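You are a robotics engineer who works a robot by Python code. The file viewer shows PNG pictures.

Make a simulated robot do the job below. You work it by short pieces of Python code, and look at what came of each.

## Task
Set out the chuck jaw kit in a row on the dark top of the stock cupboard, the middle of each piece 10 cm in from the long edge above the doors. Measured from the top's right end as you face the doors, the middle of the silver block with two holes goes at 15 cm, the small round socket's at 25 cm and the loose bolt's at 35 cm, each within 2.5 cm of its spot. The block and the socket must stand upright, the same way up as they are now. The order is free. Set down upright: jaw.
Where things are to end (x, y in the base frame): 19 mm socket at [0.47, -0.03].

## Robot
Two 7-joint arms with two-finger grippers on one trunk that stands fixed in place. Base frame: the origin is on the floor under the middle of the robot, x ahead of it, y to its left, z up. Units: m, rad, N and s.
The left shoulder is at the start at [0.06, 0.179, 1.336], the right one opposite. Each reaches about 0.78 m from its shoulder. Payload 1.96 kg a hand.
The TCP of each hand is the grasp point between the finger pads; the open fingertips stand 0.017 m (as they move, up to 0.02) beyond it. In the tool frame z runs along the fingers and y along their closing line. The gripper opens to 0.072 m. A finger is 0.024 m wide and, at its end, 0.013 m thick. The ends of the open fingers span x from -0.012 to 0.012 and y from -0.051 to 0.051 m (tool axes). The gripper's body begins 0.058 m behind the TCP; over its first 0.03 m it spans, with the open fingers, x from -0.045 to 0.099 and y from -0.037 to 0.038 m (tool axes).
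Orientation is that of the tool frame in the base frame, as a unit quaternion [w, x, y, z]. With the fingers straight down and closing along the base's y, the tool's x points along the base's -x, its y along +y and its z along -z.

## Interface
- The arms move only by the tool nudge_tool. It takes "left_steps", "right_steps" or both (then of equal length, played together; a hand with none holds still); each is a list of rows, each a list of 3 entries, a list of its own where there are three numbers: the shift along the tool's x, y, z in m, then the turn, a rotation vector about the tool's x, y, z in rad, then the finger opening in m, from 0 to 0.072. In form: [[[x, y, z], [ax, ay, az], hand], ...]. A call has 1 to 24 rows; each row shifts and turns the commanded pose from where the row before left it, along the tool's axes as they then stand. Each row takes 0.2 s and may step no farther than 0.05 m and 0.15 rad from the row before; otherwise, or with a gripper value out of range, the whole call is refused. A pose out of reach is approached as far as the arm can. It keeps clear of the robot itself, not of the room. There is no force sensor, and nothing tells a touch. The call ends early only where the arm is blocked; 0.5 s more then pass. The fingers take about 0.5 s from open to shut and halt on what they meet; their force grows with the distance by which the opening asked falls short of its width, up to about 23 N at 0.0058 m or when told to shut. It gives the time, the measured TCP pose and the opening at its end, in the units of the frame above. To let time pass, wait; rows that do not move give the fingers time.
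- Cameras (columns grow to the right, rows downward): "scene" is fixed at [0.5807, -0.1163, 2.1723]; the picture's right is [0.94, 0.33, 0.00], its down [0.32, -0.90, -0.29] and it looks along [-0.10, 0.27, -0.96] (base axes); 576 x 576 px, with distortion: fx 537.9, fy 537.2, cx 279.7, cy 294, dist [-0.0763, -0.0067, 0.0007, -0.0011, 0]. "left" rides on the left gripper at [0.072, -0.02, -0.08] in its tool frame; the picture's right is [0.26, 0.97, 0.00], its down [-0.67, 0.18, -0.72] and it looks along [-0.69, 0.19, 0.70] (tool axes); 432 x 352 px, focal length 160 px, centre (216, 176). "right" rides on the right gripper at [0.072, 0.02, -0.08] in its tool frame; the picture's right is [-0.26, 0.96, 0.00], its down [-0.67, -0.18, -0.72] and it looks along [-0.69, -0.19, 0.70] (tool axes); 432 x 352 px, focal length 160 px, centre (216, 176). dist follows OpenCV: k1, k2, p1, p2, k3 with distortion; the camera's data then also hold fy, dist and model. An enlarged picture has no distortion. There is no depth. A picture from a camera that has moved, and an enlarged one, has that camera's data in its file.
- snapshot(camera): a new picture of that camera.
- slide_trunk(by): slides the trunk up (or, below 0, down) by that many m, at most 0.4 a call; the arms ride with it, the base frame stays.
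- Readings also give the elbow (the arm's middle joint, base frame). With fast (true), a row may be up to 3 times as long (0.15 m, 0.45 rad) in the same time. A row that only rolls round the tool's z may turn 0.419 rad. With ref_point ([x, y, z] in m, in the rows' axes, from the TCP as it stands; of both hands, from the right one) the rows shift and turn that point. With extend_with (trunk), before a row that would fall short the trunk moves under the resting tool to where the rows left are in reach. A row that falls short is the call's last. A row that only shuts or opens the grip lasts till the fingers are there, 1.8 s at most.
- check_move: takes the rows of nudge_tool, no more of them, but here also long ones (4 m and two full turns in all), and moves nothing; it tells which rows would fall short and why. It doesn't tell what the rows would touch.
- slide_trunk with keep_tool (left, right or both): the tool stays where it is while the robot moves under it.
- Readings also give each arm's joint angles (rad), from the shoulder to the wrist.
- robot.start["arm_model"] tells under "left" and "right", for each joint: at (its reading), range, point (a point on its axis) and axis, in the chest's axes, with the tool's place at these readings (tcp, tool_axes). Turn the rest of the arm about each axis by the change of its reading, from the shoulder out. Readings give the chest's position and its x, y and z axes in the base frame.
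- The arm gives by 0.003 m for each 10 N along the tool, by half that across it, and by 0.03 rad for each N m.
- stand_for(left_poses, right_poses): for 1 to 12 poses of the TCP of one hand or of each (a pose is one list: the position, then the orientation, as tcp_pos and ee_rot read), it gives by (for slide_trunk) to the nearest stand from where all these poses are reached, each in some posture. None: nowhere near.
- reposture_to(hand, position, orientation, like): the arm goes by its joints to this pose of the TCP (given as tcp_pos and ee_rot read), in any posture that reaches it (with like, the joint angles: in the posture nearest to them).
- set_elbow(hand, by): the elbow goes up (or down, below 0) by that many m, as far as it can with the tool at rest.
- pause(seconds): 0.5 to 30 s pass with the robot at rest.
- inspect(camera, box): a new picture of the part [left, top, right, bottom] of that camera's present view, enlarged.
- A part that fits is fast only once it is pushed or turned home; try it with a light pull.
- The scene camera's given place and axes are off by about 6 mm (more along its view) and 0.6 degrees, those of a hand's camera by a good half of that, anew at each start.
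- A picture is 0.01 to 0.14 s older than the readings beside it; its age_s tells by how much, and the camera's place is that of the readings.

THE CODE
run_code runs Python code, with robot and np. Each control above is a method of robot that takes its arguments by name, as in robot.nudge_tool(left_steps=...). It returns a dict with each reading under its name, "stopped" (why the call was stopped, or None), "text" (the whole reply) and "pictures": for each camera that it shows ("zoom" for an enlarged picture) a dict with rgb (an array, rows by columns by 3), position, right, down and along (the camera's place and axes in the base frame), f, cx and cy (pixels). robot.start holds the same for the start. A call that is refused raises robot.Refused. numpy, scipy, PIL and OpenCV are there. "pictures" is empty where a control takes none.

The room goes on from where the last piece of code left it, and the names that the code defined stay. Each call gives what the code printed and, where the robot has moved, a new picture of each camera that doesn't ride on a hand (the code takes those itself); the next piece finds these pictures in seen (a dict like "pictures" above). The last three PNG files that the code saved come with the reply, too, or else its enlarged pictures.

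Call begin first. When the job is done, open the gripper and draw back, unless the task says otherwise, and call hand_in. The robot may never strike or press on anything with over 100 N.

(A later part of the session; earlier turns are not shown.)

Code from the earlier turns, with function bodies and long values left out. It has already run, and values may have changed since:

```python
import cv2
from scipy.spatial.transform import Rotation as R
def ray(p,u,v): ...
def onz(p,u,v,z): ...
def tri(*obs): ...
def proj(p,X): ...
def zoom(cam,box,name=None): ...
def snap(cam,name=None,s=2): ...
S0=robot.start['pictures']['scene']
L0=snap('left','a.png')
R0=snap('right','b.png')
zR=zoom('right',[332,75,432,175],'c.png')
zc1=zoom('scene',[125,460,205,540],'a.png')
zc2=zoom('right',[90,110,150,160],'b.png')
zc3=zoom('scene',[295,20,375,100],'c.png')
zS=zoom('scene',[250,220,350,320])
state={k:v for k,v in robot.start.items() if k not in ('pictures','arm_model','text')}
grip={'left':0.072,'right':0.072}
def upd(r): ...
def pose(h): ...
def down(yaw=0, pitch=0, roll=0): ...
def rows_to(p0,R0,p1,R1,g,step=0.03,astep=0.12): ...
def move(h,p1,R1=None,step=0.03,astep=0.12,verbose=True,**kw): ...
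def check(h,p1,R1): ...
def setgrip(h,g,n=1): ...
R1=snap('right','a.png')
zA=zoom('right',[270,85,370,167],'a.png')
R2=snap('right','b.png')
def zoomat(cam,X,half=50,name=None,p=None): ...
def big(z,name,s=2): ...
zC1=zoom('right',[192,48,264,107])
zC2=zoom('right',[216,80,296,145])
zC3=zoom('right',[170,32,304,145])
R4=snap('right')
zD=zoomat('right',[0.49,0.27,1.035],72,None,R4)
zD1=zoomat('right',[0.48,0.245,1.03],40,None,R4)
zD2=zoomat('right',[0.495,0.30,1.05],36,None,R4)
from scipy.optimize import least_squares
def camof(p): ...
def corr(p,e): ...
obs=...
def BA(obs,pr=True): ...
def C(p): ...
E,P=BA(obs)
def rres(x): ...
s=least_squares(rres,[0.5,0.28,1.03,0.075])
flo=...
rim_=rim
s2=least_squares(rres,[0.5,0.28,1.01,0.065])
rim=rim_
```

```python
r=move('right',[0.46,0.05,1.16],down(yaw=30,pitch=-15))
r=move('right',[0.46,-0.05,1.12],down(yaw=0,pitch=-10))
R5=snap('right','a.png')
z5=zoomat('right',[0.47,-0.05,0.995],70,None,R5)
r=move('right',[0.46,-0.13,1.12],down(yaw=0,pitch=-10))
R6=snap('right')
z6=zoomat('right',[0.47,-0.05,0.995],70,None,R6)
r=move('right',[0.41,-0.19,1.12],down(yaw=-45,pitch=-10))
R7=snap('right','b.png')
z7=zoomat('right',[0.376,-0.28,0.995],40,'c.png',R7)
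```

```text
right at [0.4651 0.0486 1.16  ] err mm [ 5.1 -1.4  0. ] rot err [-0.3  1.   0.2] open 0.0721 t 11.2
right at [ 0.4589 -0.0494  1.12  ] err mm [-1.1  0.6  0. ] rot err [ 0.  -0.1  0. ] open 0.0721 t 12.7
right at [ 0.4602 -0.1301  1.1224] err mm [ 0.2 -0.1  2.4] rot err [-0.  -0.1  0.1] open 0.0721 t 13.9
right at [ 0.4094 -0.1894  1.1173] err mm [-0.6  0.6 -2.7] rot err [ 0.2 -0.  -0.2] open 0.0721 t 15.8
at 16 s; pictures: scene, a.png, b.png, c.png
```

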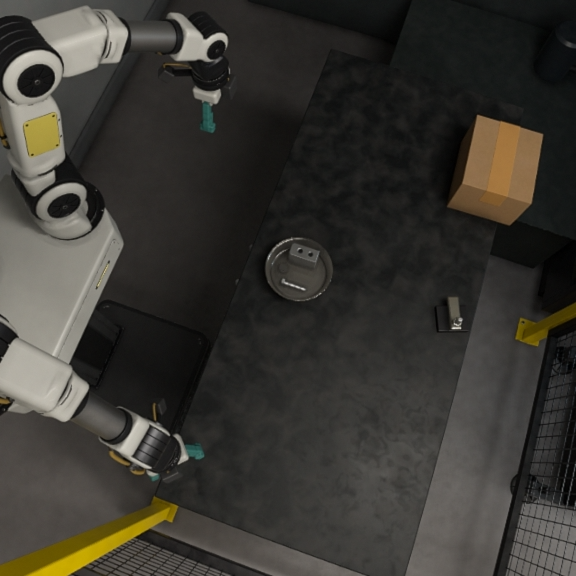

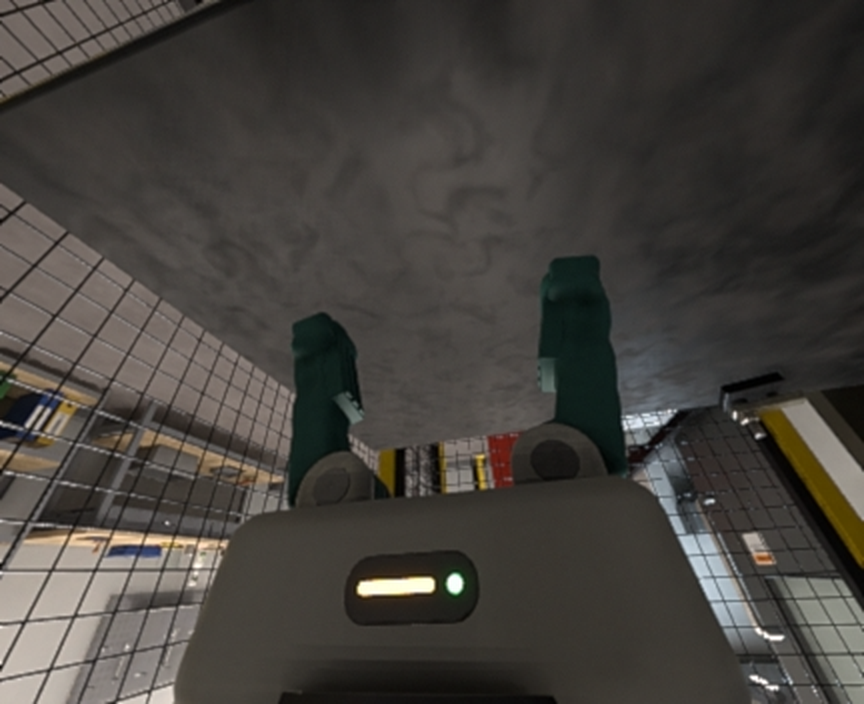

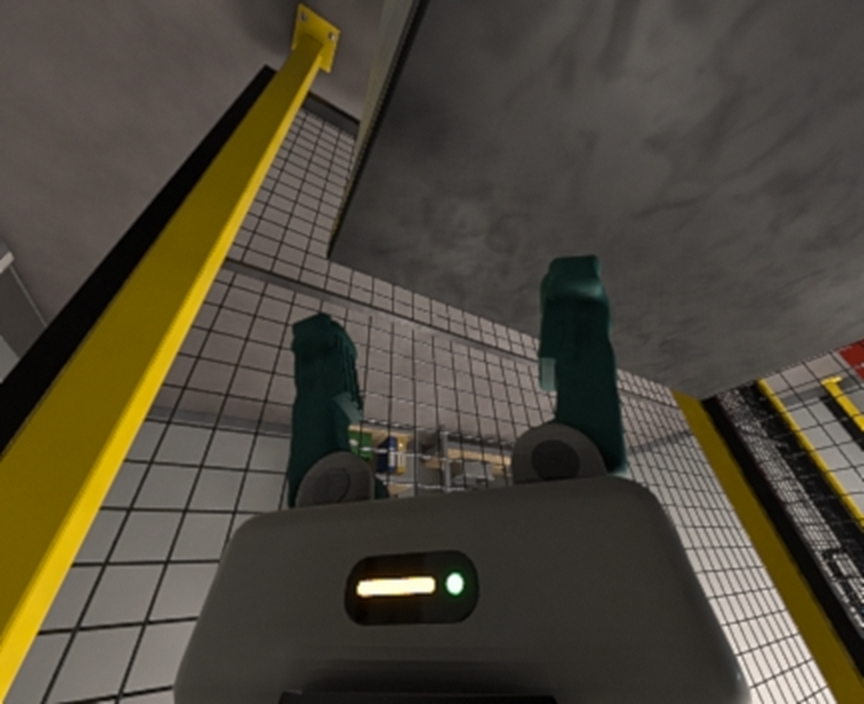

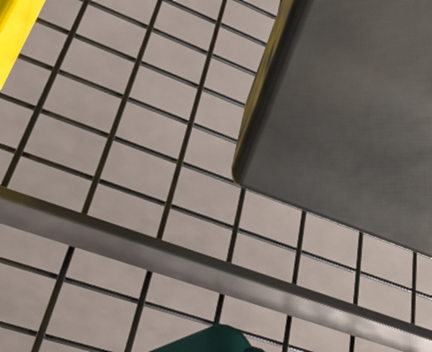

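```python
obs['C1']=[(zc1,216,259),(zc2,164,164),(z7,234,184)]
E,P=BA(obs)
def ortho(p,xr,yr,z,res=0.001):
    q=C(p);xs=np.arange(xr[0],xr[1],res);ys=np.arange(yr[0],yr[1],res)
    X,Y=np.meshgrid(xs[::-1],ys[::-1],indexing='ij')
    D=np.stack([X,Y,np.full_like(X,z)],-1)-q['position']
    w=D@q['along'];x=D@q['right']/w;y=D@q['down']/w
    if q.get('dist') is not None:
        k1,k2,p1,p2,k3=q['dist'];r2=x*x+y*y;s=1+k1*r2+k2*r2*r2
        x,y=x*s+2*p1*x*y+p2*(r2+2*x*x),y*s+p1*(r2+2*y*y)+2*p2*x*y
    return cv2.remap(q['rgb'],(x*q['f']+q['cx']-0.5).astype('f4'),(y*q.get('fy',q['f'])+q['cy']-0.5).astype('f4'),cv2.INTER_LINEAR)
def hp(a):
    a=a.astype('f4').mean(2);return cv2.GaussianBlur(a,(0,0),1.5)-cv2.GaussianBlur(a,(0,0),7)
def sweep(a,b,xr,yr):
    out=[]
    for z in np.arange(0.975,1.015,0.001):
        A=hp(ortho(a,xr,yr,z));B=hp(ortho(b,xr,yr,z));out.append((round(float(np.corrcoef(A.ravel(),B.ravel())[0,1]),3),round(z,4)))
    return sorted(out)[::-1][:4]
print(sweep(R5,R6,(0.40,0.50),(-0.15,-0.02)))
print(sweep(z5,z6,(0.43,0.50),(-0.09,-0.02)))
print(sweep(R7,R6,(0.40,0.48),(-0.2,-0.1)))
print(sweep(R0,R5,(0.40,0.48),(-0.12,0.0)))
print(sweep(R1,R2,(0.40,0.48),(0.05,0.13)))
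```

```text
{'scene': array([ 0.0019, -0.0019,  0.007 , -0.002 ,  0.0093, -0.0005]), 'right': array([-0.0043, -0.0015, -0.0011,  0.0039,  0.0023,  0.0062]), 'left': array([ 0.0015,  0.0006, -0.0012, -0.0007,  0.0039,  0.0008])} 10.354060019621492
J1 [0.5315 0.2959 1.0593] [0.1 0.7 0.7 0.5 0.4]
J2 [0.5314 0.3234 1.0599] [0.2 0.7 0.6 0.2]
J3 [0.4739 0.2957 1.0596] [0.2 0.5 0.3 0.3]
H1 [0.4914 0.3098 1.0601] [0.1 0.2 0.4 0.2]
H2 [0.5154 0.3096 1.0602] [0.1 0.3 0.4 0. ]
B1 [0.5314 0.2963 1.0096] [0.2 0.5 0.3 0.4]
B3 [0.4731 0.2957 1.0105] [0.6 0.2 0.4]
ST [0.4652 0.273  1.0227] [0.5 1.  0.9 1.4 2.9]
BT [0.5288 0.2424 1.0149] [0.2 0.4 0.2]
BH [0.4734 0.2367 1.0273] [0.2 0.2]
C1 [ 0.3763 -0.2791  0.9932] [0.  0.3 0.3]
C2 [0.3766 0.9246 0.9834] [0.5 0.5]
[(0.304, np.float64(0.998)), (0.304, np.float64(0.997)), (0.304, np.float64(0.996)), (0.3, np.float64(0.995))]
[(0.445, np.float64(0.996)), (0.444, np.float64(0.997)), (0.441, np.float64(0.995)), (0.432, np.float64(0.998))]
[(0.484, np.float64(1.014)), (0.482, np.float64(1.013)), (0.481, np.float64(1.012)), (0.48, np.float64(1.011))]
[(0.72, np.float64(1.001)), (0.718, np.float64(1.0)), (0.716, np.float64(1.002)), (0.715, np.float64(0.999))]
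[(0.782, np.float64(0.995)), (0.782, np.float64(0.994)), (0.779, np.float64(0.996)), (0.779, np.float64(0.993))]
at 16 s; pictures: none, as the robot has not moved
```

```python
ZT=0.995
def q4(Rr):
    q=Rr.as_quat();return [float(q[3]),float(q[0]),float(q[1]),float(q[2])]
r=move('right',[0.42,-0.10,1.13],down(yaw=10,pitch=-10))
r=upd(robot.slide_trunk(by=0.08));print(r['text'])
Rt=down(yaw=80,pitch=-52)
print(check('right',[0.46,0.10,1.10],Rt))
print(check('left',[0.501,0.31,1.15],down()))
print(robot.stand_for(left_poses=[[0.501,0.31,1.15]+q4(down()),[0.501,0.31,1.02]+q4(down()),[0.473,-0.13,1.12]+q4(down()),[0.473,-0.13,1.01]+q4(down())])['text'])
```

```text
right at [ 0.4205 -0.0998  1.1292] err mm [ 0.5  0.2 -0.8] rot err [-0.6  0.   0.3] open 0.0721 t 17.9
t: 19.5
left_tcp_pos: [0.2488, 0.4728, 1.3373]
left_ee_rot: [-0.001, 0.0, 1.0, -0.001]
left_opening: 0.0719
left_joint angles: [0.965, 0.138, -0.037, 2.044, 0.005, 0.962, -1.005]
left_elbow: [0.0952, 0.2376, 1.6776]
right_tcp_pos: [0.4192, -0.0989, 1.2097]
right_ee_rot: [0.086, -0.089, 0.992, 0.003]
right_opening: 0.0721
right_joint angles: [-0.286, 0.435, -0.068, 2.169, 0.035, 0.365, 0.016]
right_elbow: [0.2018, -0.1394, 1.6466]
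trunk travel left (down, up): [-0.961, 0.029]
chest position: [0.0024, 0.0026, 1.4151]
chest axes: [[1.0, 0.0, -0.0013], [0.0, 1.0, -0.001], [0.0013, 0.001, 1.0]]
every row is in reach
every row is in reach
by: None
at 19 s; pictures: scene
```

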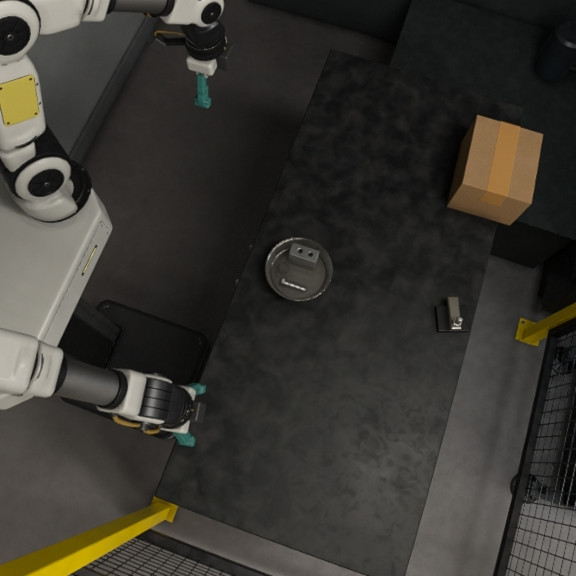

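```python
for X in [[0.501,0.31,1.15],[0.501,0.31,1.10],[0.501,0.31,1.05],[0.465,0.273,1.025],[0.50,0.242,1.025],[0.473,-0.13,1.12],[0.473,-0.13,1.06],[0.473,-0.13,1.03],[0.473,-0.03,1.01],[0.473,0.07,1.01]]:
    print(X,'L',robot.stand_for(left_poses=[X+q4(down())])['text'],'R',robot.stand_for(right_poses=[X+q4(down())])['text'])
AM=robot.start['arm_model']
def fk(h,q,full=False):
    m=AM[h];Rm=np.eye(3);t=np.zeros(3);pts=[]
    for i in range(7):
        a=np.array(m['axis'][i]);a/=np.linalg.norm(a);p=np.array(m['point'][i])
        pts.append(Rm@p+t)
        Ri=R.from_rotvec(a*(q[i]-m['at'][i])).as_matrix()
        t=Rm@(p-Ri@p)+t;Rm=Rm@Ri
    return (Rm@np.array(m['tcp'])+t,Rm@np.array(m['tool_axes']).T)+((pts,) if full else ())
def ik(h,X,Rr,cz,q0=None):
    m=AM[h];lo,hi=np.array(m['range']).T
    if q0 is None:q0=np.array(state[h+'_joint angles'])
    q0=np.clip(q0,lo+1e-3,hi-1e-3)
    def f(q):
        p,M=fk(h,q);return np.r_[(p+[0.002,0.002,cz]-X),0.2*R.from_matrix(M@Rr.as_matrix().T).as_rotvec(),1e-4*(q-q0)]
    s=least_squares(f,q0,bounds=(lo,hi));return s.x,np.linalg.norm(s.fun[:6])
for cz in (1.335,1.415,1.44):
  for X in [[0.501,0.31,1.12],[0.501,0.31,1.05],[0.473,-0.13,1.10],[0.473,-0.13,1.03],[0.473,-0.03,1.01]]:
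    q,e=ik('left',np.array(X),down(),cz);print(cz,X,np.round(q,2),round(e,4))
```

```text
[0.501, 0.31, 1.15] L by: 0.0 R by: None
[0.501, 0.31, 1.1] L by: -0.1 R by: None
[0.501, 0.31, 1.05] L by: -0.1 R by: None
[0.465, 0.273, 1.025] L by: 0.0 R by: None
[0.5, 0.242, 1.025] L by: -0.1 R by: None
[0.473, -0.13, 1.12] L by: -0.1 R by: 0.0
[0.473, -0.13, 1.06] L by: -0.3 R by: 0.0
[0.473, -0.13, 1.03] L by: -0.4 R by: 0.0
[0.473, -0.03, 1.01] L by: -0.2 R by: -0.1
[0.473, 0.07, 1.01] L by: -0.1 R by: -0.2
1.335 [0.501, 0.31, 1.12] [ 0.29  0.77  0.    1.58  0.    0.79 -0.29] 0.0
1.335 [0.501, 0.31, 1.05] [ 0.26  0.95 -0.04  1.53  0.05  0.66 -0.32] 0.0
1.335 [0.473, -0.13, 1.1] [-0.64  1.    0.    1.23 -0.    0.91  0.64] 0.0
1.335 [0.473, -0.13, 1.03] [-0.67  1.18 -0.04  1.14  0.06  0.82  0.62] 0.0
1.335 [0.473, -0.03, 1.01] [-0.53  1.08 -0.08  1.46  0.13  0.62  0.39] 0.0
1.415 [0.501, 0.31, 1.12] [ 0.26  0.98 -0.04  1.52  0.06  0.65 -0.33] 0.0
1.415 [0.501, 0.31, 1.05] [ 0.25  1.19 -0.06  1.39  0.1   0.56 -0.35] 0.0
1.415 [0.473, -0.13, 1.1] [-0.67  1.21 -0.05  1.12  0.06  0.81  0.61] 0.0
1.415 [0.473, -0.13, 1.03] [-0.68  1.43 -0.06  0.94  0.09  0.77  0.6 ] 0.0
1.415 [0.473, -0.03, 1.01] [-0.54  1.33 -0.1   1.27  0.2   0.55  0.35] 0.0
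1.44 [0.501, 0.31, 1.12] [ 0.25  1.05 -0.05  1.48  0.07  0.61 -0.34] 0.0
1.44 [0.501, 0.31, 1.05] [ 0.25  1.27 -0.06  1.33  0.11  0.54 -0.36] 0.0
1.44 [0.473, -0.13, 1.1] [-0.68  1.28 -0.06  1.07  0.08  0.79  0.61] 0.0
1.44 [0.473, -0.13, 1.03] [-0.67  1.53 -0.06  0.84  0.09  0.78  0.61] 0.0
1.44 [0.473, -0.03, 1.01] [-0.54  1.42 -0.1   1.19  0.2   0.54  0.35] 0.0
at 19 s; pictures: scene
```

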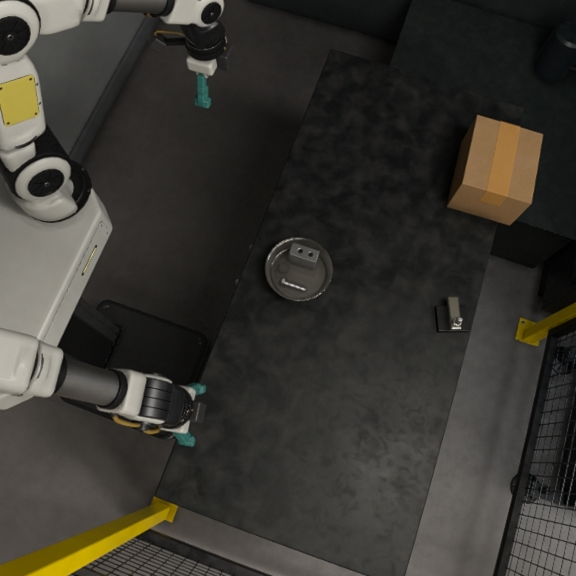

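```python
print('post',onz(C(S0),165,512,0),onz(C(R7),158,19,0),onz(C(R0),149,35,0))
print('post upper',[onz(C(S0),10,565,z) for z in (1.2,1.3,1.4)])
r=upd(robot.slide_trunk(by=-0.05))
r=move('right',[0.33,-0.27,1.22],down(yaw=30,pitch=0))
print(r['text'])
def chk(h,wps):
    p0,R0=pose(h);rows=[]
    for X,Rr in wps:
        rows+=rows_to(p0,R0,X,Rr,grip[h],1.0,3.0);p0,R0=np.array(X,float),Rr
    return robot.check_move(**{h+'_steps':rows})['text']
print(chk('left',[([0.501,0.31,1.15],down()),([0.501,0.31,1.05],down()),([0.501,0.31,1.11],down()),([0.473,-0.13,1.10],down()),([0.473,-0.13,1.03],down())]))
```

```text
post [ 0.263  -0.4595  0.    ] [ 0.2528 -0.4255  0.    ] [ 0.243  -0.4338  0.    ]
post upper [array([ 0.2245, -0.4396,  1.2   ]), array([ 0.2615, -0.4057,  1.3   ]), array([ 0.2984, -0.3718,  1.4   ])]
right at [ 0.3305 -0.2719  1.2204] err mm [ 0.5 -1.9  0.4] rot err [ 0.4 -0.1  0. ] open 0.0721 t 23.3
t: 23.3
left_tcp_pos: [0.2477, 0.4713, 1.2895]
left_ee_rot: [-0.001, 0.0, 1.0, 0.0]
left_opening: 0.0719
left_joint angles: [0.958, 0.14, -0.045, 2.047, 0.007, 0.955, -1.007]
left_elbow: [0.1009, 0.2369, 1.6307]
right_tcp_pos: [0.3305, -0.2719, 1.2204]
right_ee_rot: [0.002, -0.259, 0.966, 0.003]
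right_opening: 0.0721
right_joint angles: [0.253, 0.112, -0.089, 2.363, 0.03, 0.667, -0.887]
right_elbow: [0.1189, -0.1986, 1.6345]
right joints allow a turn about the tool's z of: [4.014, -2.094]
trunk travel left (down, up): [-0.911, 0.079]
chest position: [0.0012, 0.0006, 1.3687]
chest axes: [[1.0, 0.0, -0.0007], [0.0, 1.0, -0.0004], [0.0007, 0.0004, 1.0]]
every row is in reach
at 23 s; pictures: scene
```

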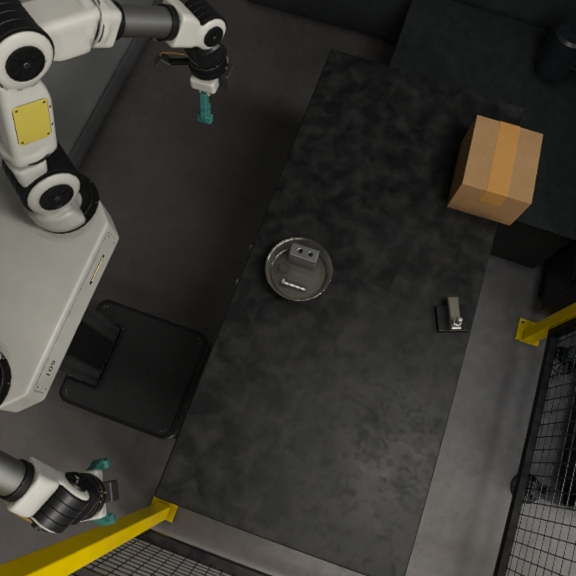

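```python
PARK=([0.33,-0.26,1.22],down(yaw=30))
OBS=([0.46,0.10,1.10],down(yaw=80,pitch=-50))
print(chk('right',[([0.40,-0.1,1.18],down(yaw=55,pitch=-20)),OBS]))
r=move('right',[0.40,-0.1,1.18],down(yaw=55,pitch=-20))
r=move('right',*OBS)
grip['left']=0.044
r=move('left',[0.501,0.31,1.15],down())
print(r['text'])
def snapL(name=None):
    p=snap('left',name);p['cam']='left';return p
L1=snapL('a.png');R8=snap('right','b.png')
```

```text
every row is in reach
right at [ 0.3995 -0.098   1.1786] err mm [-0.5  2.  -1.4] rot err [-0.1  0.2 -0.3] open 0.0721 t 25.2
right at [0.4592 0.1006 1.1006] err mm [-0.8  0.6  0.6] rot err [-0.2 -0.2  0.1] open 0.0721 t 27.3
left at [0.5003 0.3078 1.1483] err mm [-0.7 -2.2 -1.7] rot err [0.  0.1 0. ] open 0.0441 t 30.2
t: 30.2
left_tcp_pos: [0.5003, 0.3078, 1.1483]
left_ee_rot: [-0.001, 0.0, 1.0, 0.0]
left_opening: 0.0441
left_joint angles: [0.358, 0.763, 0.091, 1.604, -0.091, 0.777, -0.227]
left_elbow: [0.2592, 0.2508, 1.5381]
right_tcp_pos: [0.46, 0.0994, 1.0999]
right_ee_rot: [0.324, -0.584, 0.693, 0.271]
right_opening: 0.0721
right_joint angles: [0.372, 1.251, 0.85, 1.787, 0.517, 0.154, -1.984]
right_elbow: [0.316, -0.2514, 1.4286]
left joints allow a turn about the tool's z of: [3.142, -3.84]
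trunk travel left (down, up): [-0.911, 0.079]
chest position: [0.0037, 0.0012, 1.3648]
chest axes: [[1.0, 0.0, -0.0028], [0.0, 1.0, -0.0005], [0.0028, 0.0005, 1.0]]
at 30 s; pictures: scene, a.png, b.png
```

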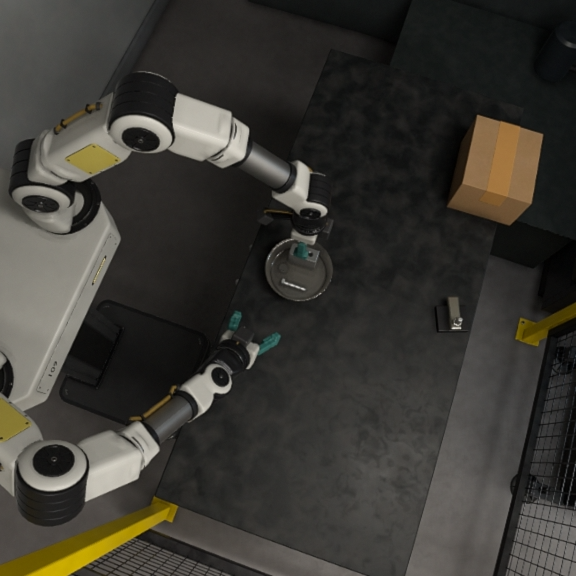

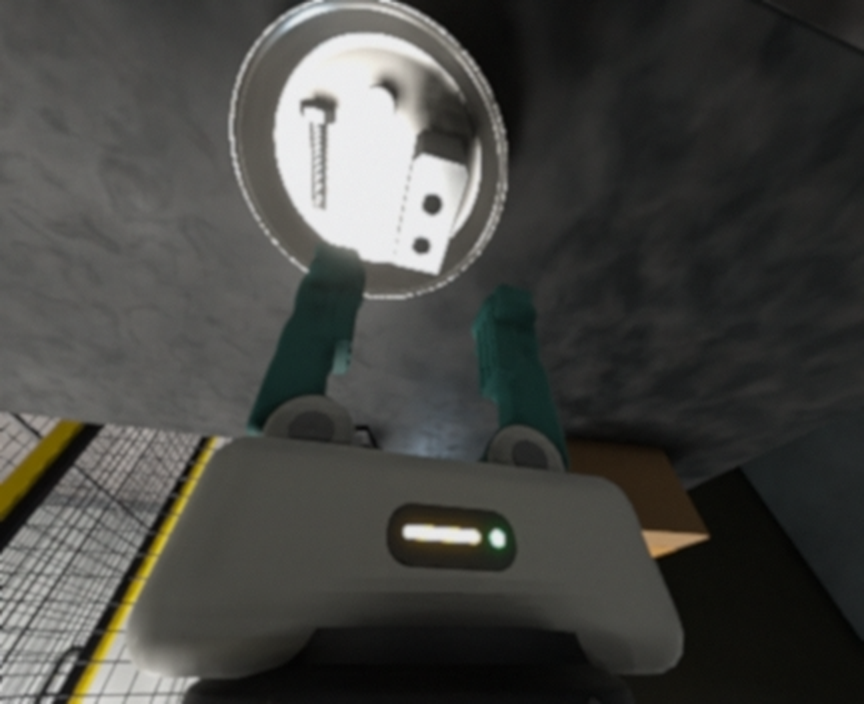

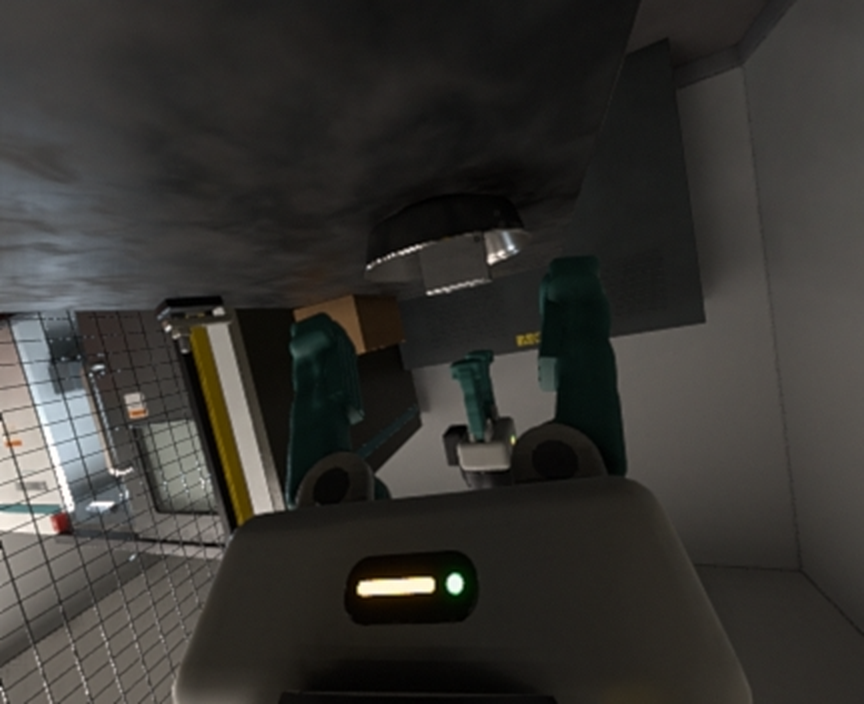

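```python
zL=zoom('left',[180,60,260,145],'a.png');zL['cam']='left'
print(onz(L1,216,102,1.06),onz(L1,210.5,122.5,1.06),P['H1'],P['H2'])
r=move('left',[0.502,0.309,1.09],down(),step=0.015)
L2=snapL('b.png')
zL2=zoomat('left',[0.502,0.31,1.07],60,None,L2);zL2['cam']='left';big(zL2,'c.png')
```

```text
[0.4903 0.3063 1.06  ] [0.5134 0.3062 1.06  ] [0.4914 0.3098 1.0601] [0.5154 0.3096 1.0602]
left at [0.5017 0.3121 1.0928] err mm [-0.3  3.1  2.8] rot err [0. 0. 0.] open 0.0441 t 32.2
at 32 s; pictures: scene, a.png, b.png, c.png
```

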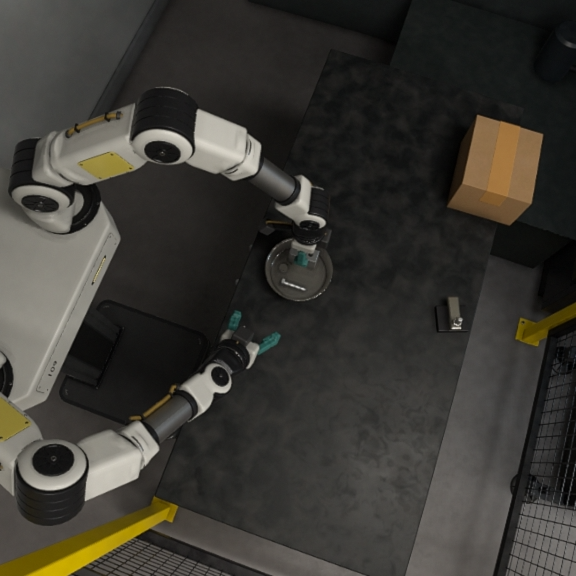

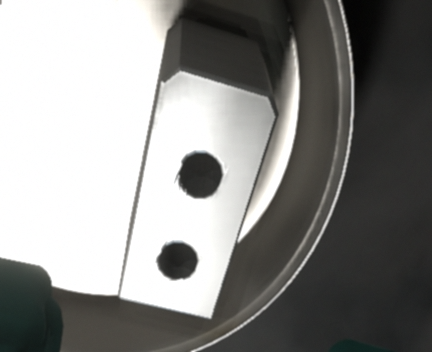

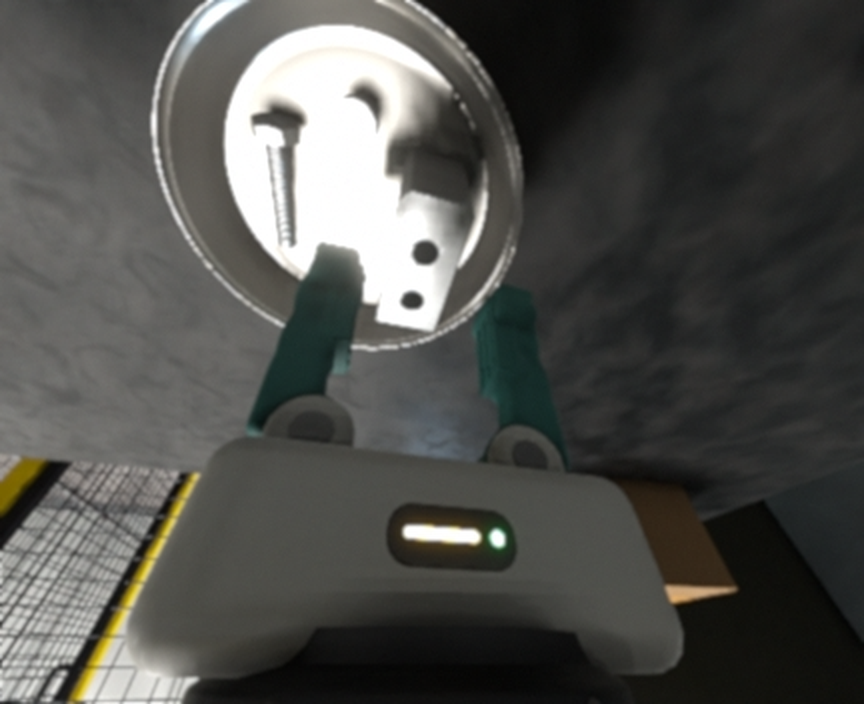

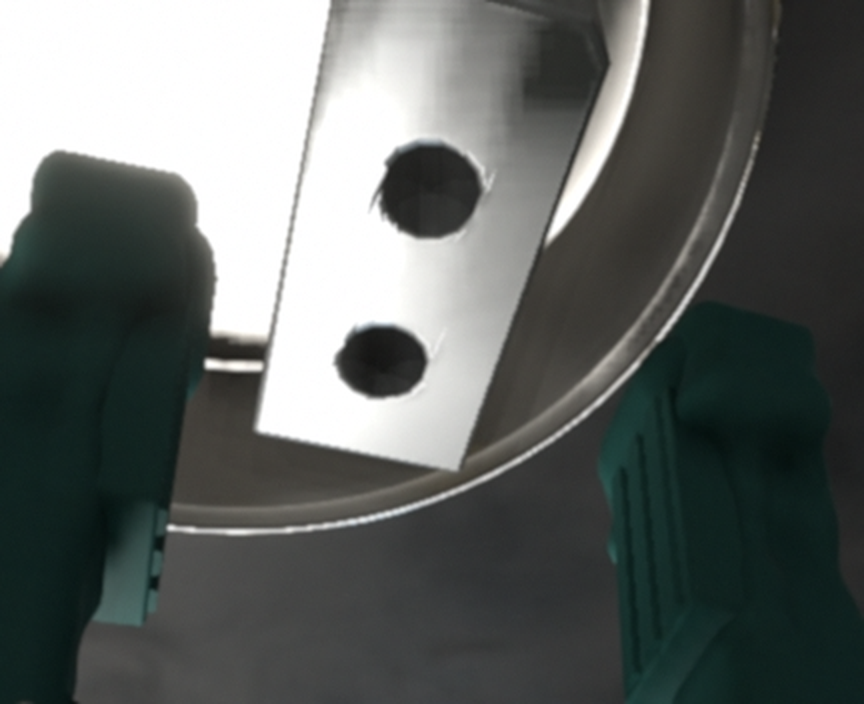

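```python
obs['H1']+=[(zL,200,174),(zL2,215.5,95)]
obs['H2']+=[(zL,177,260),(zL2,191,180)]
obs['J1']+=[(zL,120,297),(zL2,127.5,216)]
obs['J2']+=[(zL,212,319),(zL2,230,235.5)]
E,P=BA(obs)
print(state['left_tcp_pos'])
r=upd(robot.pause(seconds=0.5));print(state['left_tcp_pos'],state['left_ee_rot'])
print(robot.snapshot(camera='left').keys())
```

```text
{'scene': array([ 0.002 , -0.0014,  0.0057, -0.0018,  0.0092, -0.0012]), 'right': array([-0.0044, -0.0022, -0.0008,  0.0046,  0.0019,  0.007 ]), 'left': array([ 0.003 ,  0.0036, -0.0032,  0.0011,  0.0005, -0.0006])} 12.227479369468313
J1 [0.5316 0.2961 1.0584] [0.1 0.8 0.7 0.5 0.4 0.5 0.4]
J2 [0.5314 0.3239 1.0585] [0.3 0.6 0.7 0.3 0.6 0.5]
J3 [0.4738 0.2958 1.0587] [0.2 0.5 0.3 0.3]
H1 [0.4913 0.3098 1.0592] [0.2 0.3 0.3 0.1 0.2 0.4]
H2 [0.5154 0.3097 1.0592] [0.2 0.3 0.3 0.  0.3 0.4]
B1 [0.5314 0.2965 1.0085] [0.2 0.5 0.3 0.4]
B3 [0.4731 0.2958 1.0095] [0.6 0.2 0.5]
ST [0.4651 0.2731 1.0218] [0.4 0.9 0.9 1.4 2.8]
BT [0.5288 0.2424 1.0139] [0.2 0.4 0.2]
BH [0.4733 0.2367 1.0264] [0.2 0.2]
C1 [ 0.3762 -0.2804  0.9907] [0.  0.4 0.4]
C2 [0.3766 0.9227 0.9861] [0.4 0.4]
[0.5017, 0.3121, 1.0928]
[0.5019, 0.3121, 1.0928] [-0.001, 0.0, 1.0, 0.0]
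dict_keys(['stopped', 'text', 'taken', 'pictures'])
at 33 s; pictures: scene
```

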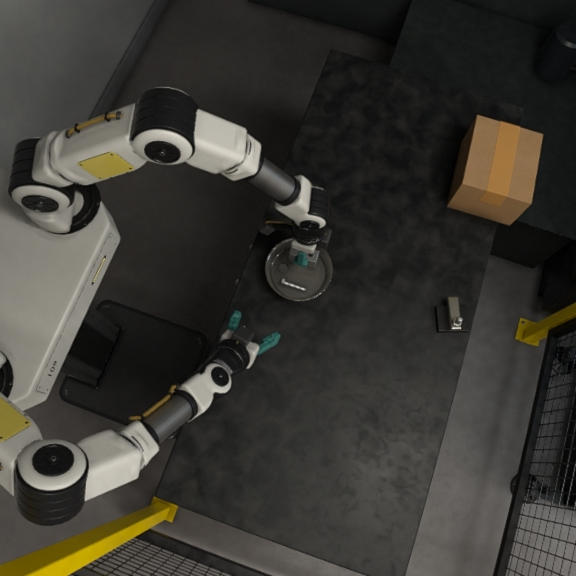

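```python
grip['left']=0.039
r=move('left',[0.501,0.3097,1.082],down(),step=0.006)
r=move('left',[0.501,0.3097,1.081],down(),step=0.006)
p,_=pose('left')
if abs(p[1]-0.3097)<0.002:
    r=move('left',[0.501,0.3097,1.049],down(),step=0.008)
L3=snapL('a.png')
zL3=zoomat('left',[0.502,0.31,1.05],70,None,L3);zL3['cam']='left';big(zL3,'b.png')
zO0=zoom('right',[170,85,290,183]);big(zO0,'c.png')
```

```text
left at [0.5018 0.3085 1.0824] err mm [ 0.8 -1.2  0.4] rot err [ 0.1 -0.3  0. ] open 0.0386 t 33.5
left at [0.5004 0.3105 1.0799] err mm [-0.6  0.8 -1.1] rot err [-0.1  0.2  0. ] open 0.0386 t 34.3
left at [0.5013 0.308  1.0484] err mm [ 0.3 -1.7 -0.6] rot err [ 0.  -0.1  0. ] open 0.0386 t 35.4
at 35 s; pictures: scene, a.png, b.png, c.png
```

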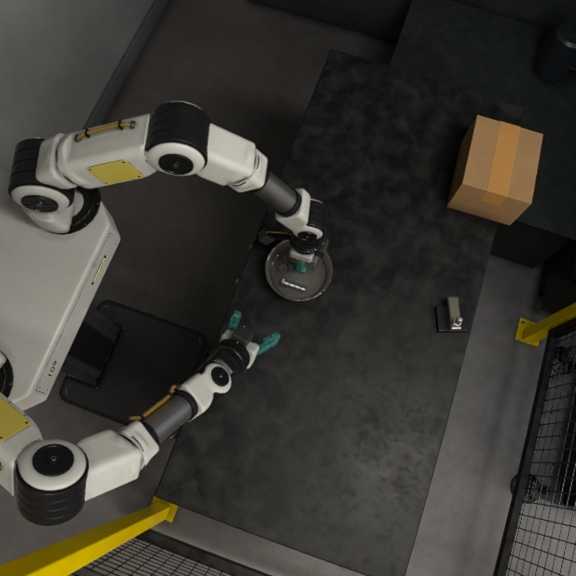

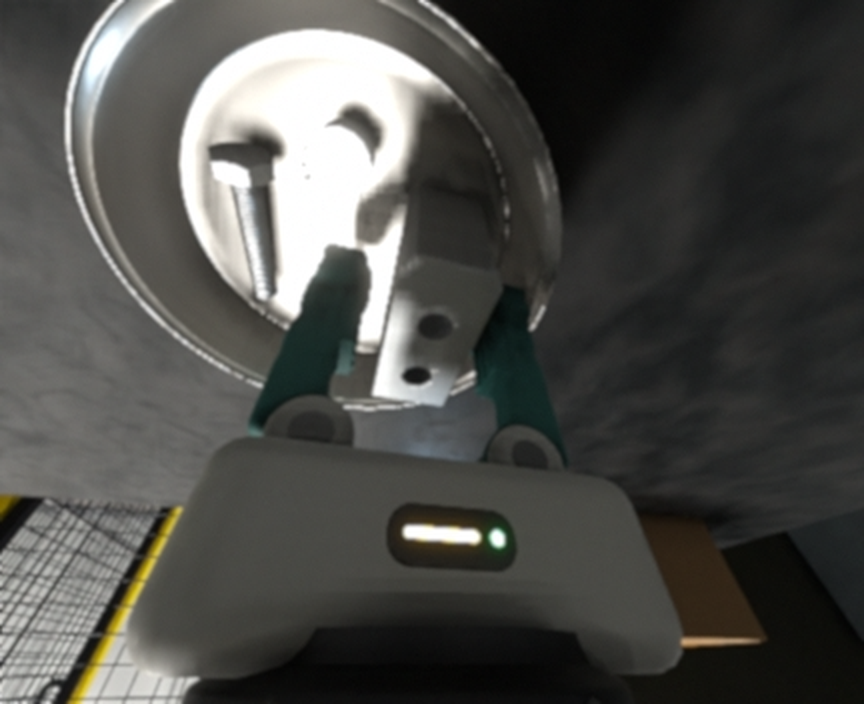

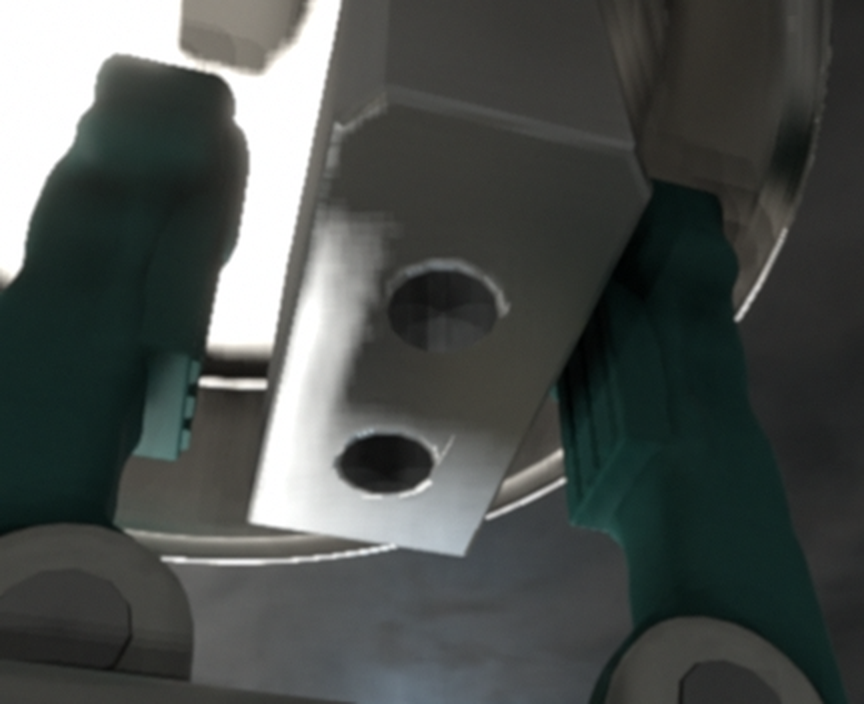

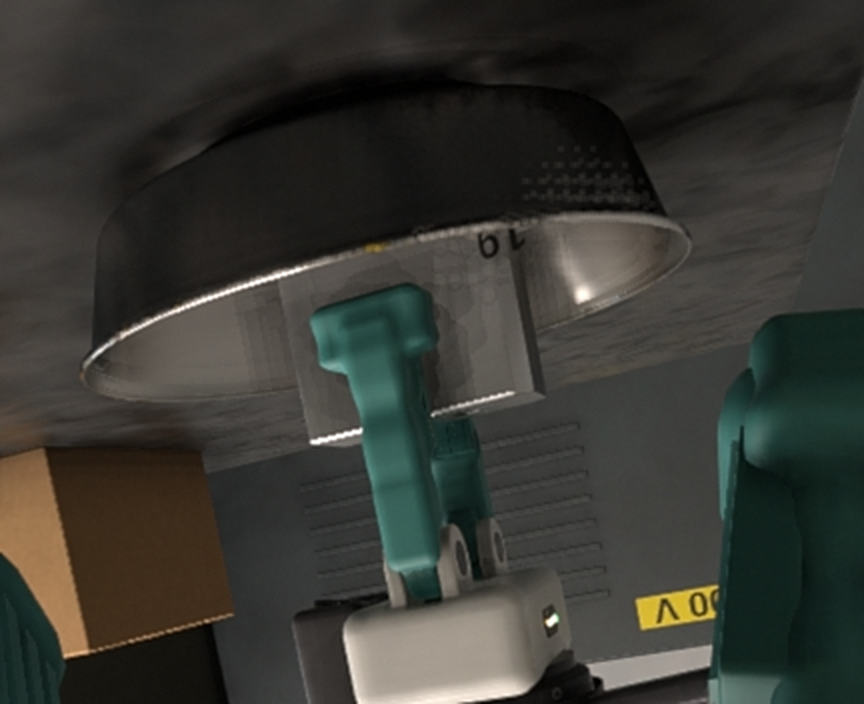

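```python
print(tri((C(zC1),316,166),(C(zD1),316,265),(C(zO0),258.5,120)))
print(tri((C(zC1),296,195),(C(zD1),286,268),(C(zO0),244,122)))
z=zoomat('right',[0.465,0.273,1.025],20);big(z,'a.png');zO1=z
z=zoomat('left',[0.465,0.273,1.02],35,None,L3);z['cam']='left';big(z,'b.png');zL4=z
```

```text
(array([0.4612, 0.2619, 1.0304]), [0.0009412746774084032, 0.001310360566738701, 0.0011440399074732965])
(array([0.4676, 0.2625, 1.0295]), [0.0005954717720040932, 0.0009080580860735177, 0.000785951309974092])
at 35 s; pictures: a.png, b.png
```

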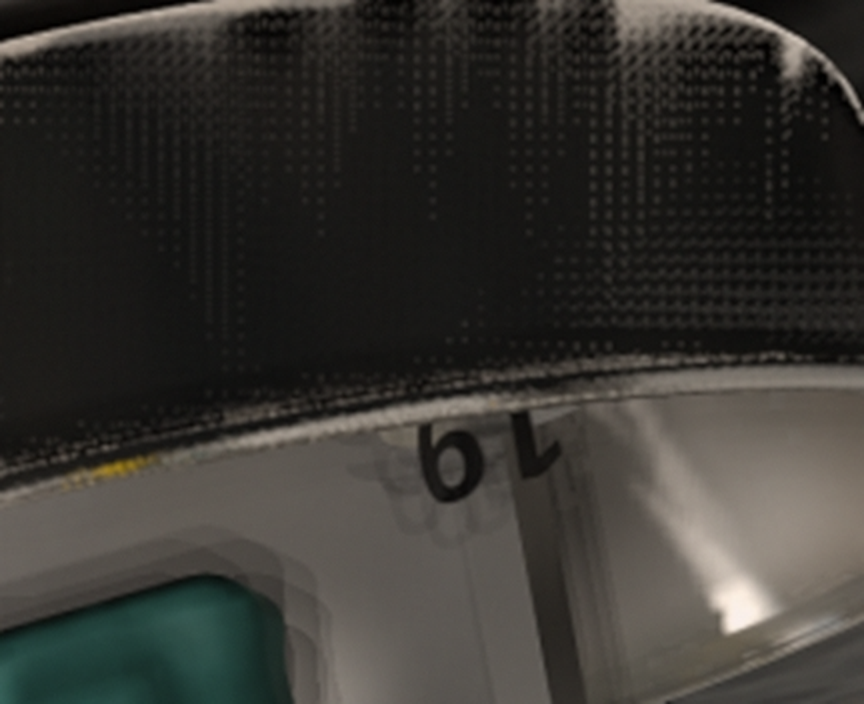

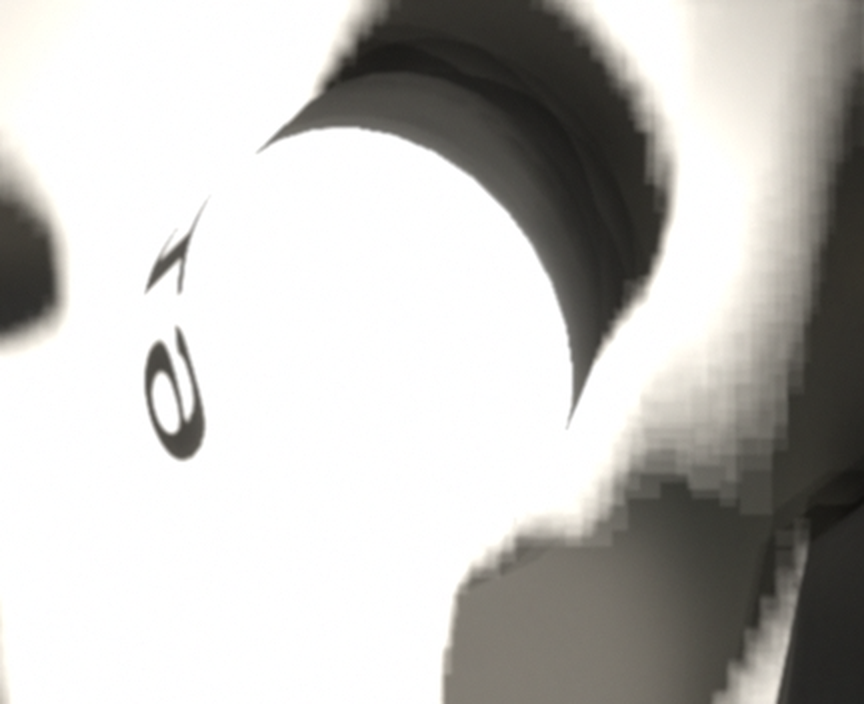

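```python
def rel(h,d,n=1,pad=0):
    p0,R0=pose(h)
    rows=[[R0.inv().apply(np.array(d,float)/n).tolist(),[0,0,0],float(grip[h])]]*n+[[[0,0,0],[0,0,0],float(grip[h])]]*pad
    r=upd(robot.nudge_tool(**{h+'_steps':rows}));p,Rr=pose(h)
    print(h,'at',p,'moved',np.round((p-p0)*1000,1),'open',state[h+'_opening'],'q',state[h+'_ee_rot']);return r
rel('left',[0,0.0012,-0.001],1,1)
setgrip('left',0.0);setgrip('left',0.0)
print(pose('left')[0]); zgrip=pose('left')[0][2]
zO2=zoom('right',[170,85,290,183]);big(zO2,'a.png')
rel('left',[0,0,0.012],6,1)
zO3=zoom('right',[170,85,290,183]);big(zO3,'b.png')
L4=snapL('c.png')
```

```text
left at [0.5013 0.3094 1.0476] moved [ 0.   1.4 -0.8] open 0.0386 q [0.002, 0.0, 1.0, 0.0]
left opening 0.0287
left opening 0.0287
[0.5015 0.3096 1.0474]
left at [0.501  0.311  1.0591] moved [-0.5  1.4 11.7] open 0.0287 q [0.001, 0.0, 1.0, 0.0]
at 40 s; pictures: scene, a.png, b.png, c.png
```

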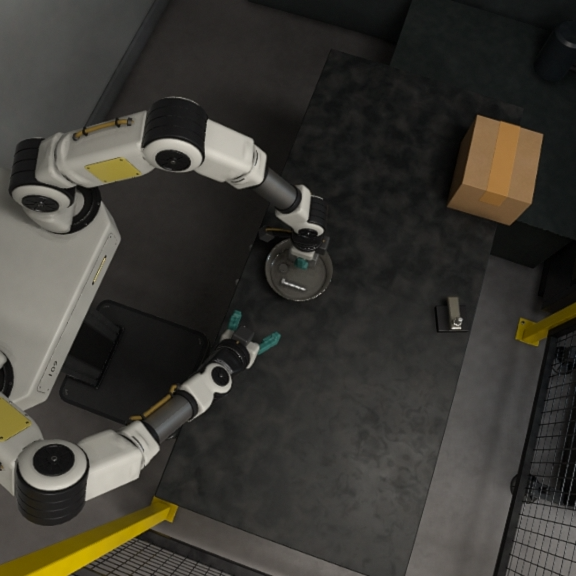

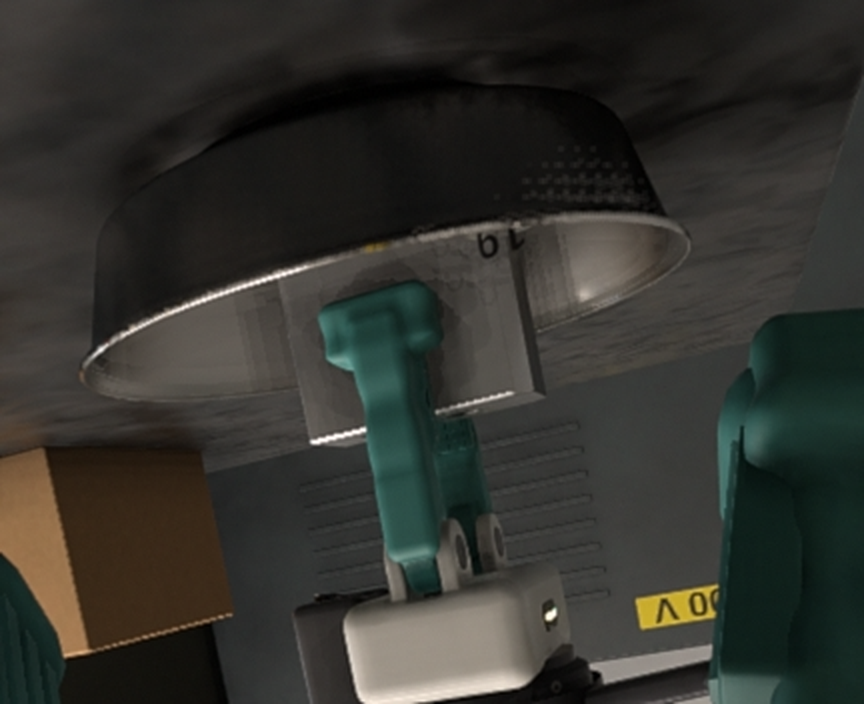

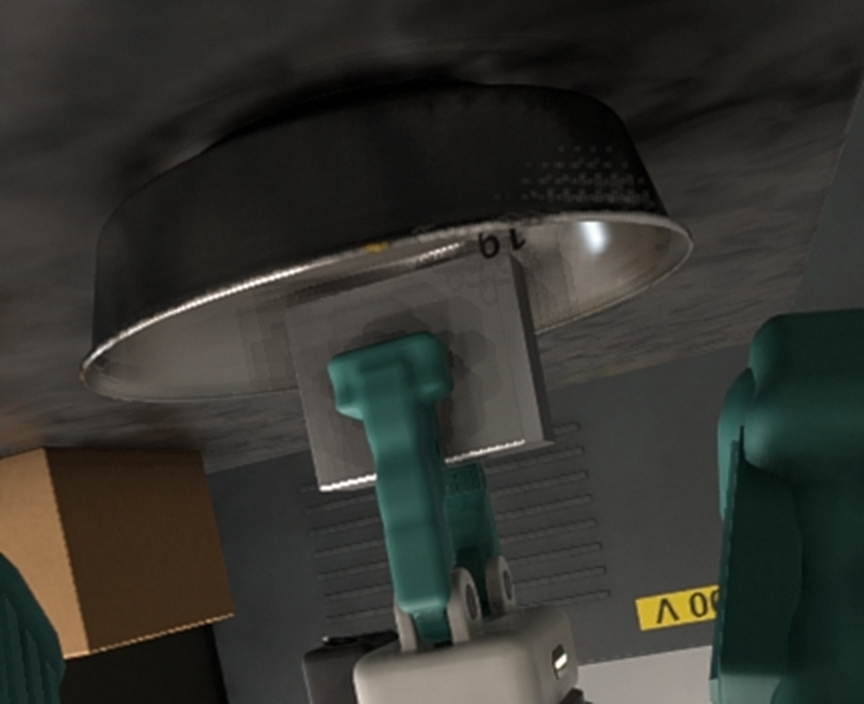

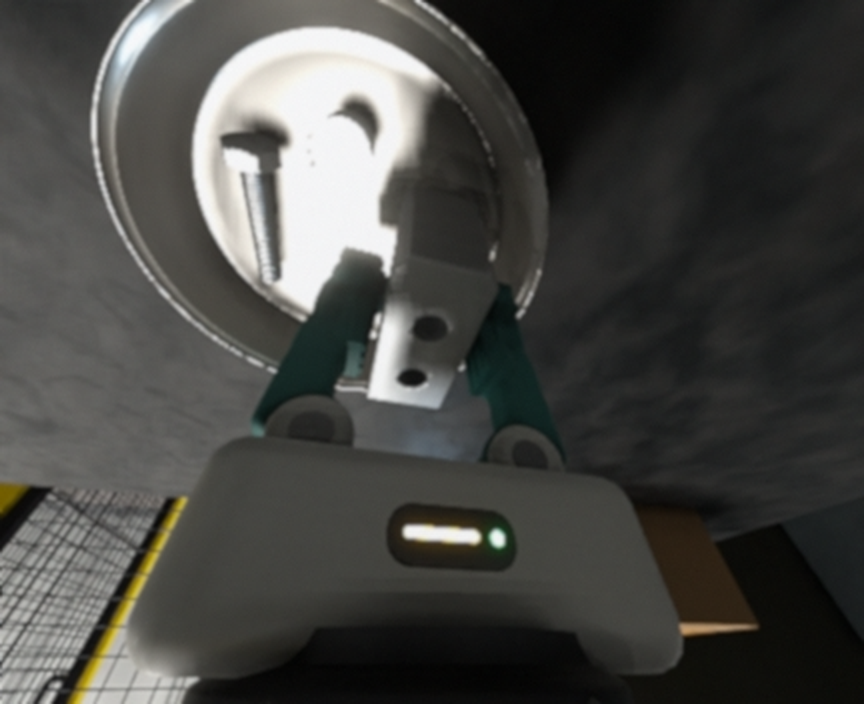

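```python
r=move('left',[0.501,0.310,1.118],down(),step=0.012)
r=move('right',[0.40,-0.1,1.18],down(yaw=55,pitch=-20))
r=move('right',*PARK)
print(chk('left',[([0.473,0.10,1.118],down()),([0.473,-0.13,1.085],down()),([0.473,-0.13,1.03],down())]))
r=move('left',[0.473,0.10,1.118],down(),step=0.02)
L5=snapL()
r=move('left',[0.473,0.0,1.10],down(),step=0.02)
L6=snapL('a.png')
print(r['text'])
```

```text
left at [0.502  0.3092 1.12  ] err mm [ 1.  -0.8  2. ] rot err [ 0.  -0.1  0. ] open 0.0287 t 41.0
right at [ 0.4009 -0.1015  1.1804] err mm [ 0.9 -1.5  0.4] rot err [0.  0.1 0.2] open 0.0721 t 43.9
right at [ 0.3278 -0.2596  1.2188] err mm [-2.2  0.4 -1.2] rot err [-0.1 -0.3 -0.2] open 0.0721 t 45.7
every row is in reach
left at [0.4719 0.0962 1.1166] err mm [-1.1 -3.8 -1.4] rot err [ 0.1 -0.1  0. ] open 0.0002 t 48.5
left at [0.4726 0.0035 1.1009] err mm [-0.4  3.5  0.9] rot err [ 0.2 -0.1 -0.1] open 0.0002 t 50.5
t: 50.5
left_tcp_pos: [0.4726, 0.0035, 1.1009]
left_ee_rot: [0.001, 0.001, 1.0, 0.002]
left_opening: 0.0002
left_joint angles: [-0.353, 0.862, 0.061, 1.625, -0.082, 0.654, 0.457]
left_elbow: [0.2737, 0.1003, 1.5164]
right_tcp_pos: [0.3272, -0.2618, 1.2191]
right_ee_rot: [0.0, -0.257, 0.966, -0.002]
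right_opening: 0.0721
right_joint angles: [0.171, 0.084, -0.129, 2.391, 0.017, 0.663, -0.833]
right_elbow: [0.1151, -0.1929, 1.6343]
left joints allow a turn about the tool's z of: [4.014, -3.142]
trunk travel left (down, up): [-0.911, 0.079]
chest position: [0.0022, -0.0019, 1.3667]
chest axes: [[1.0, 0.0, -0.0017], [0.0, 1.0, 0.0008], [0.0017, -0.0008, 1.0]]
at 51 s; pictures: scene, a.png
```

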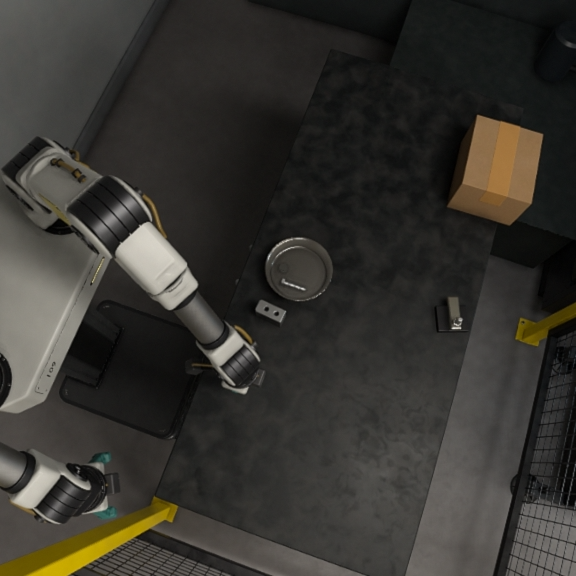

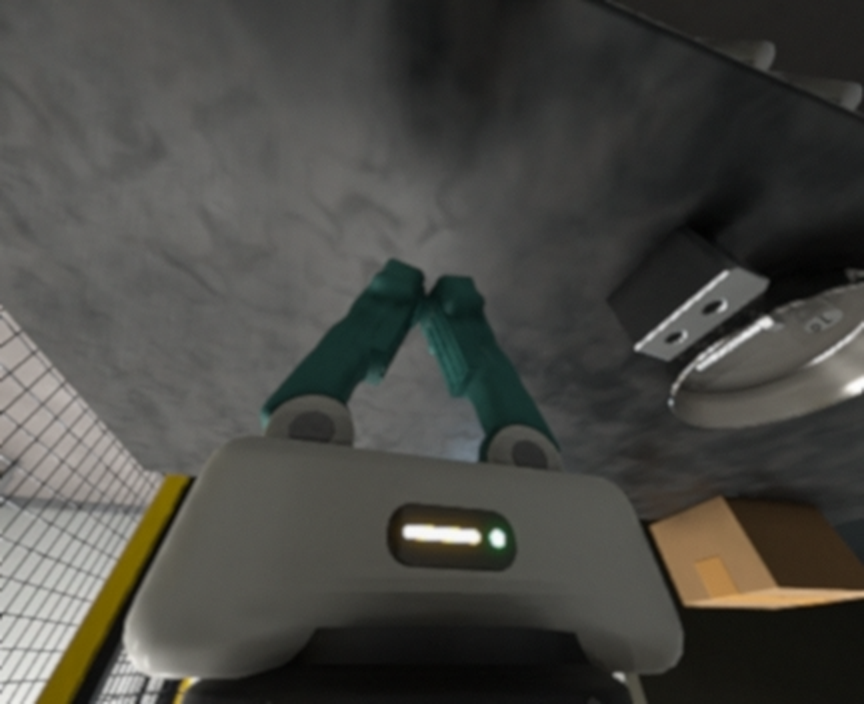

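```python
setgrip('left',0.05)
zS2=zoom('scene',[250,220,350,320],'a.png')
zS3=zoom('scene',[235,275,305,345],'b.png')
L7=snapL()
zL7=zoomat('left',[0.46,0.17,1.02],55,None,L7);zL7['cam']='left';big(zL7,'c.png')
```

```text
left opening 0.0496
at 51 s; pictures: scene, a.png, b.png, c.png
```

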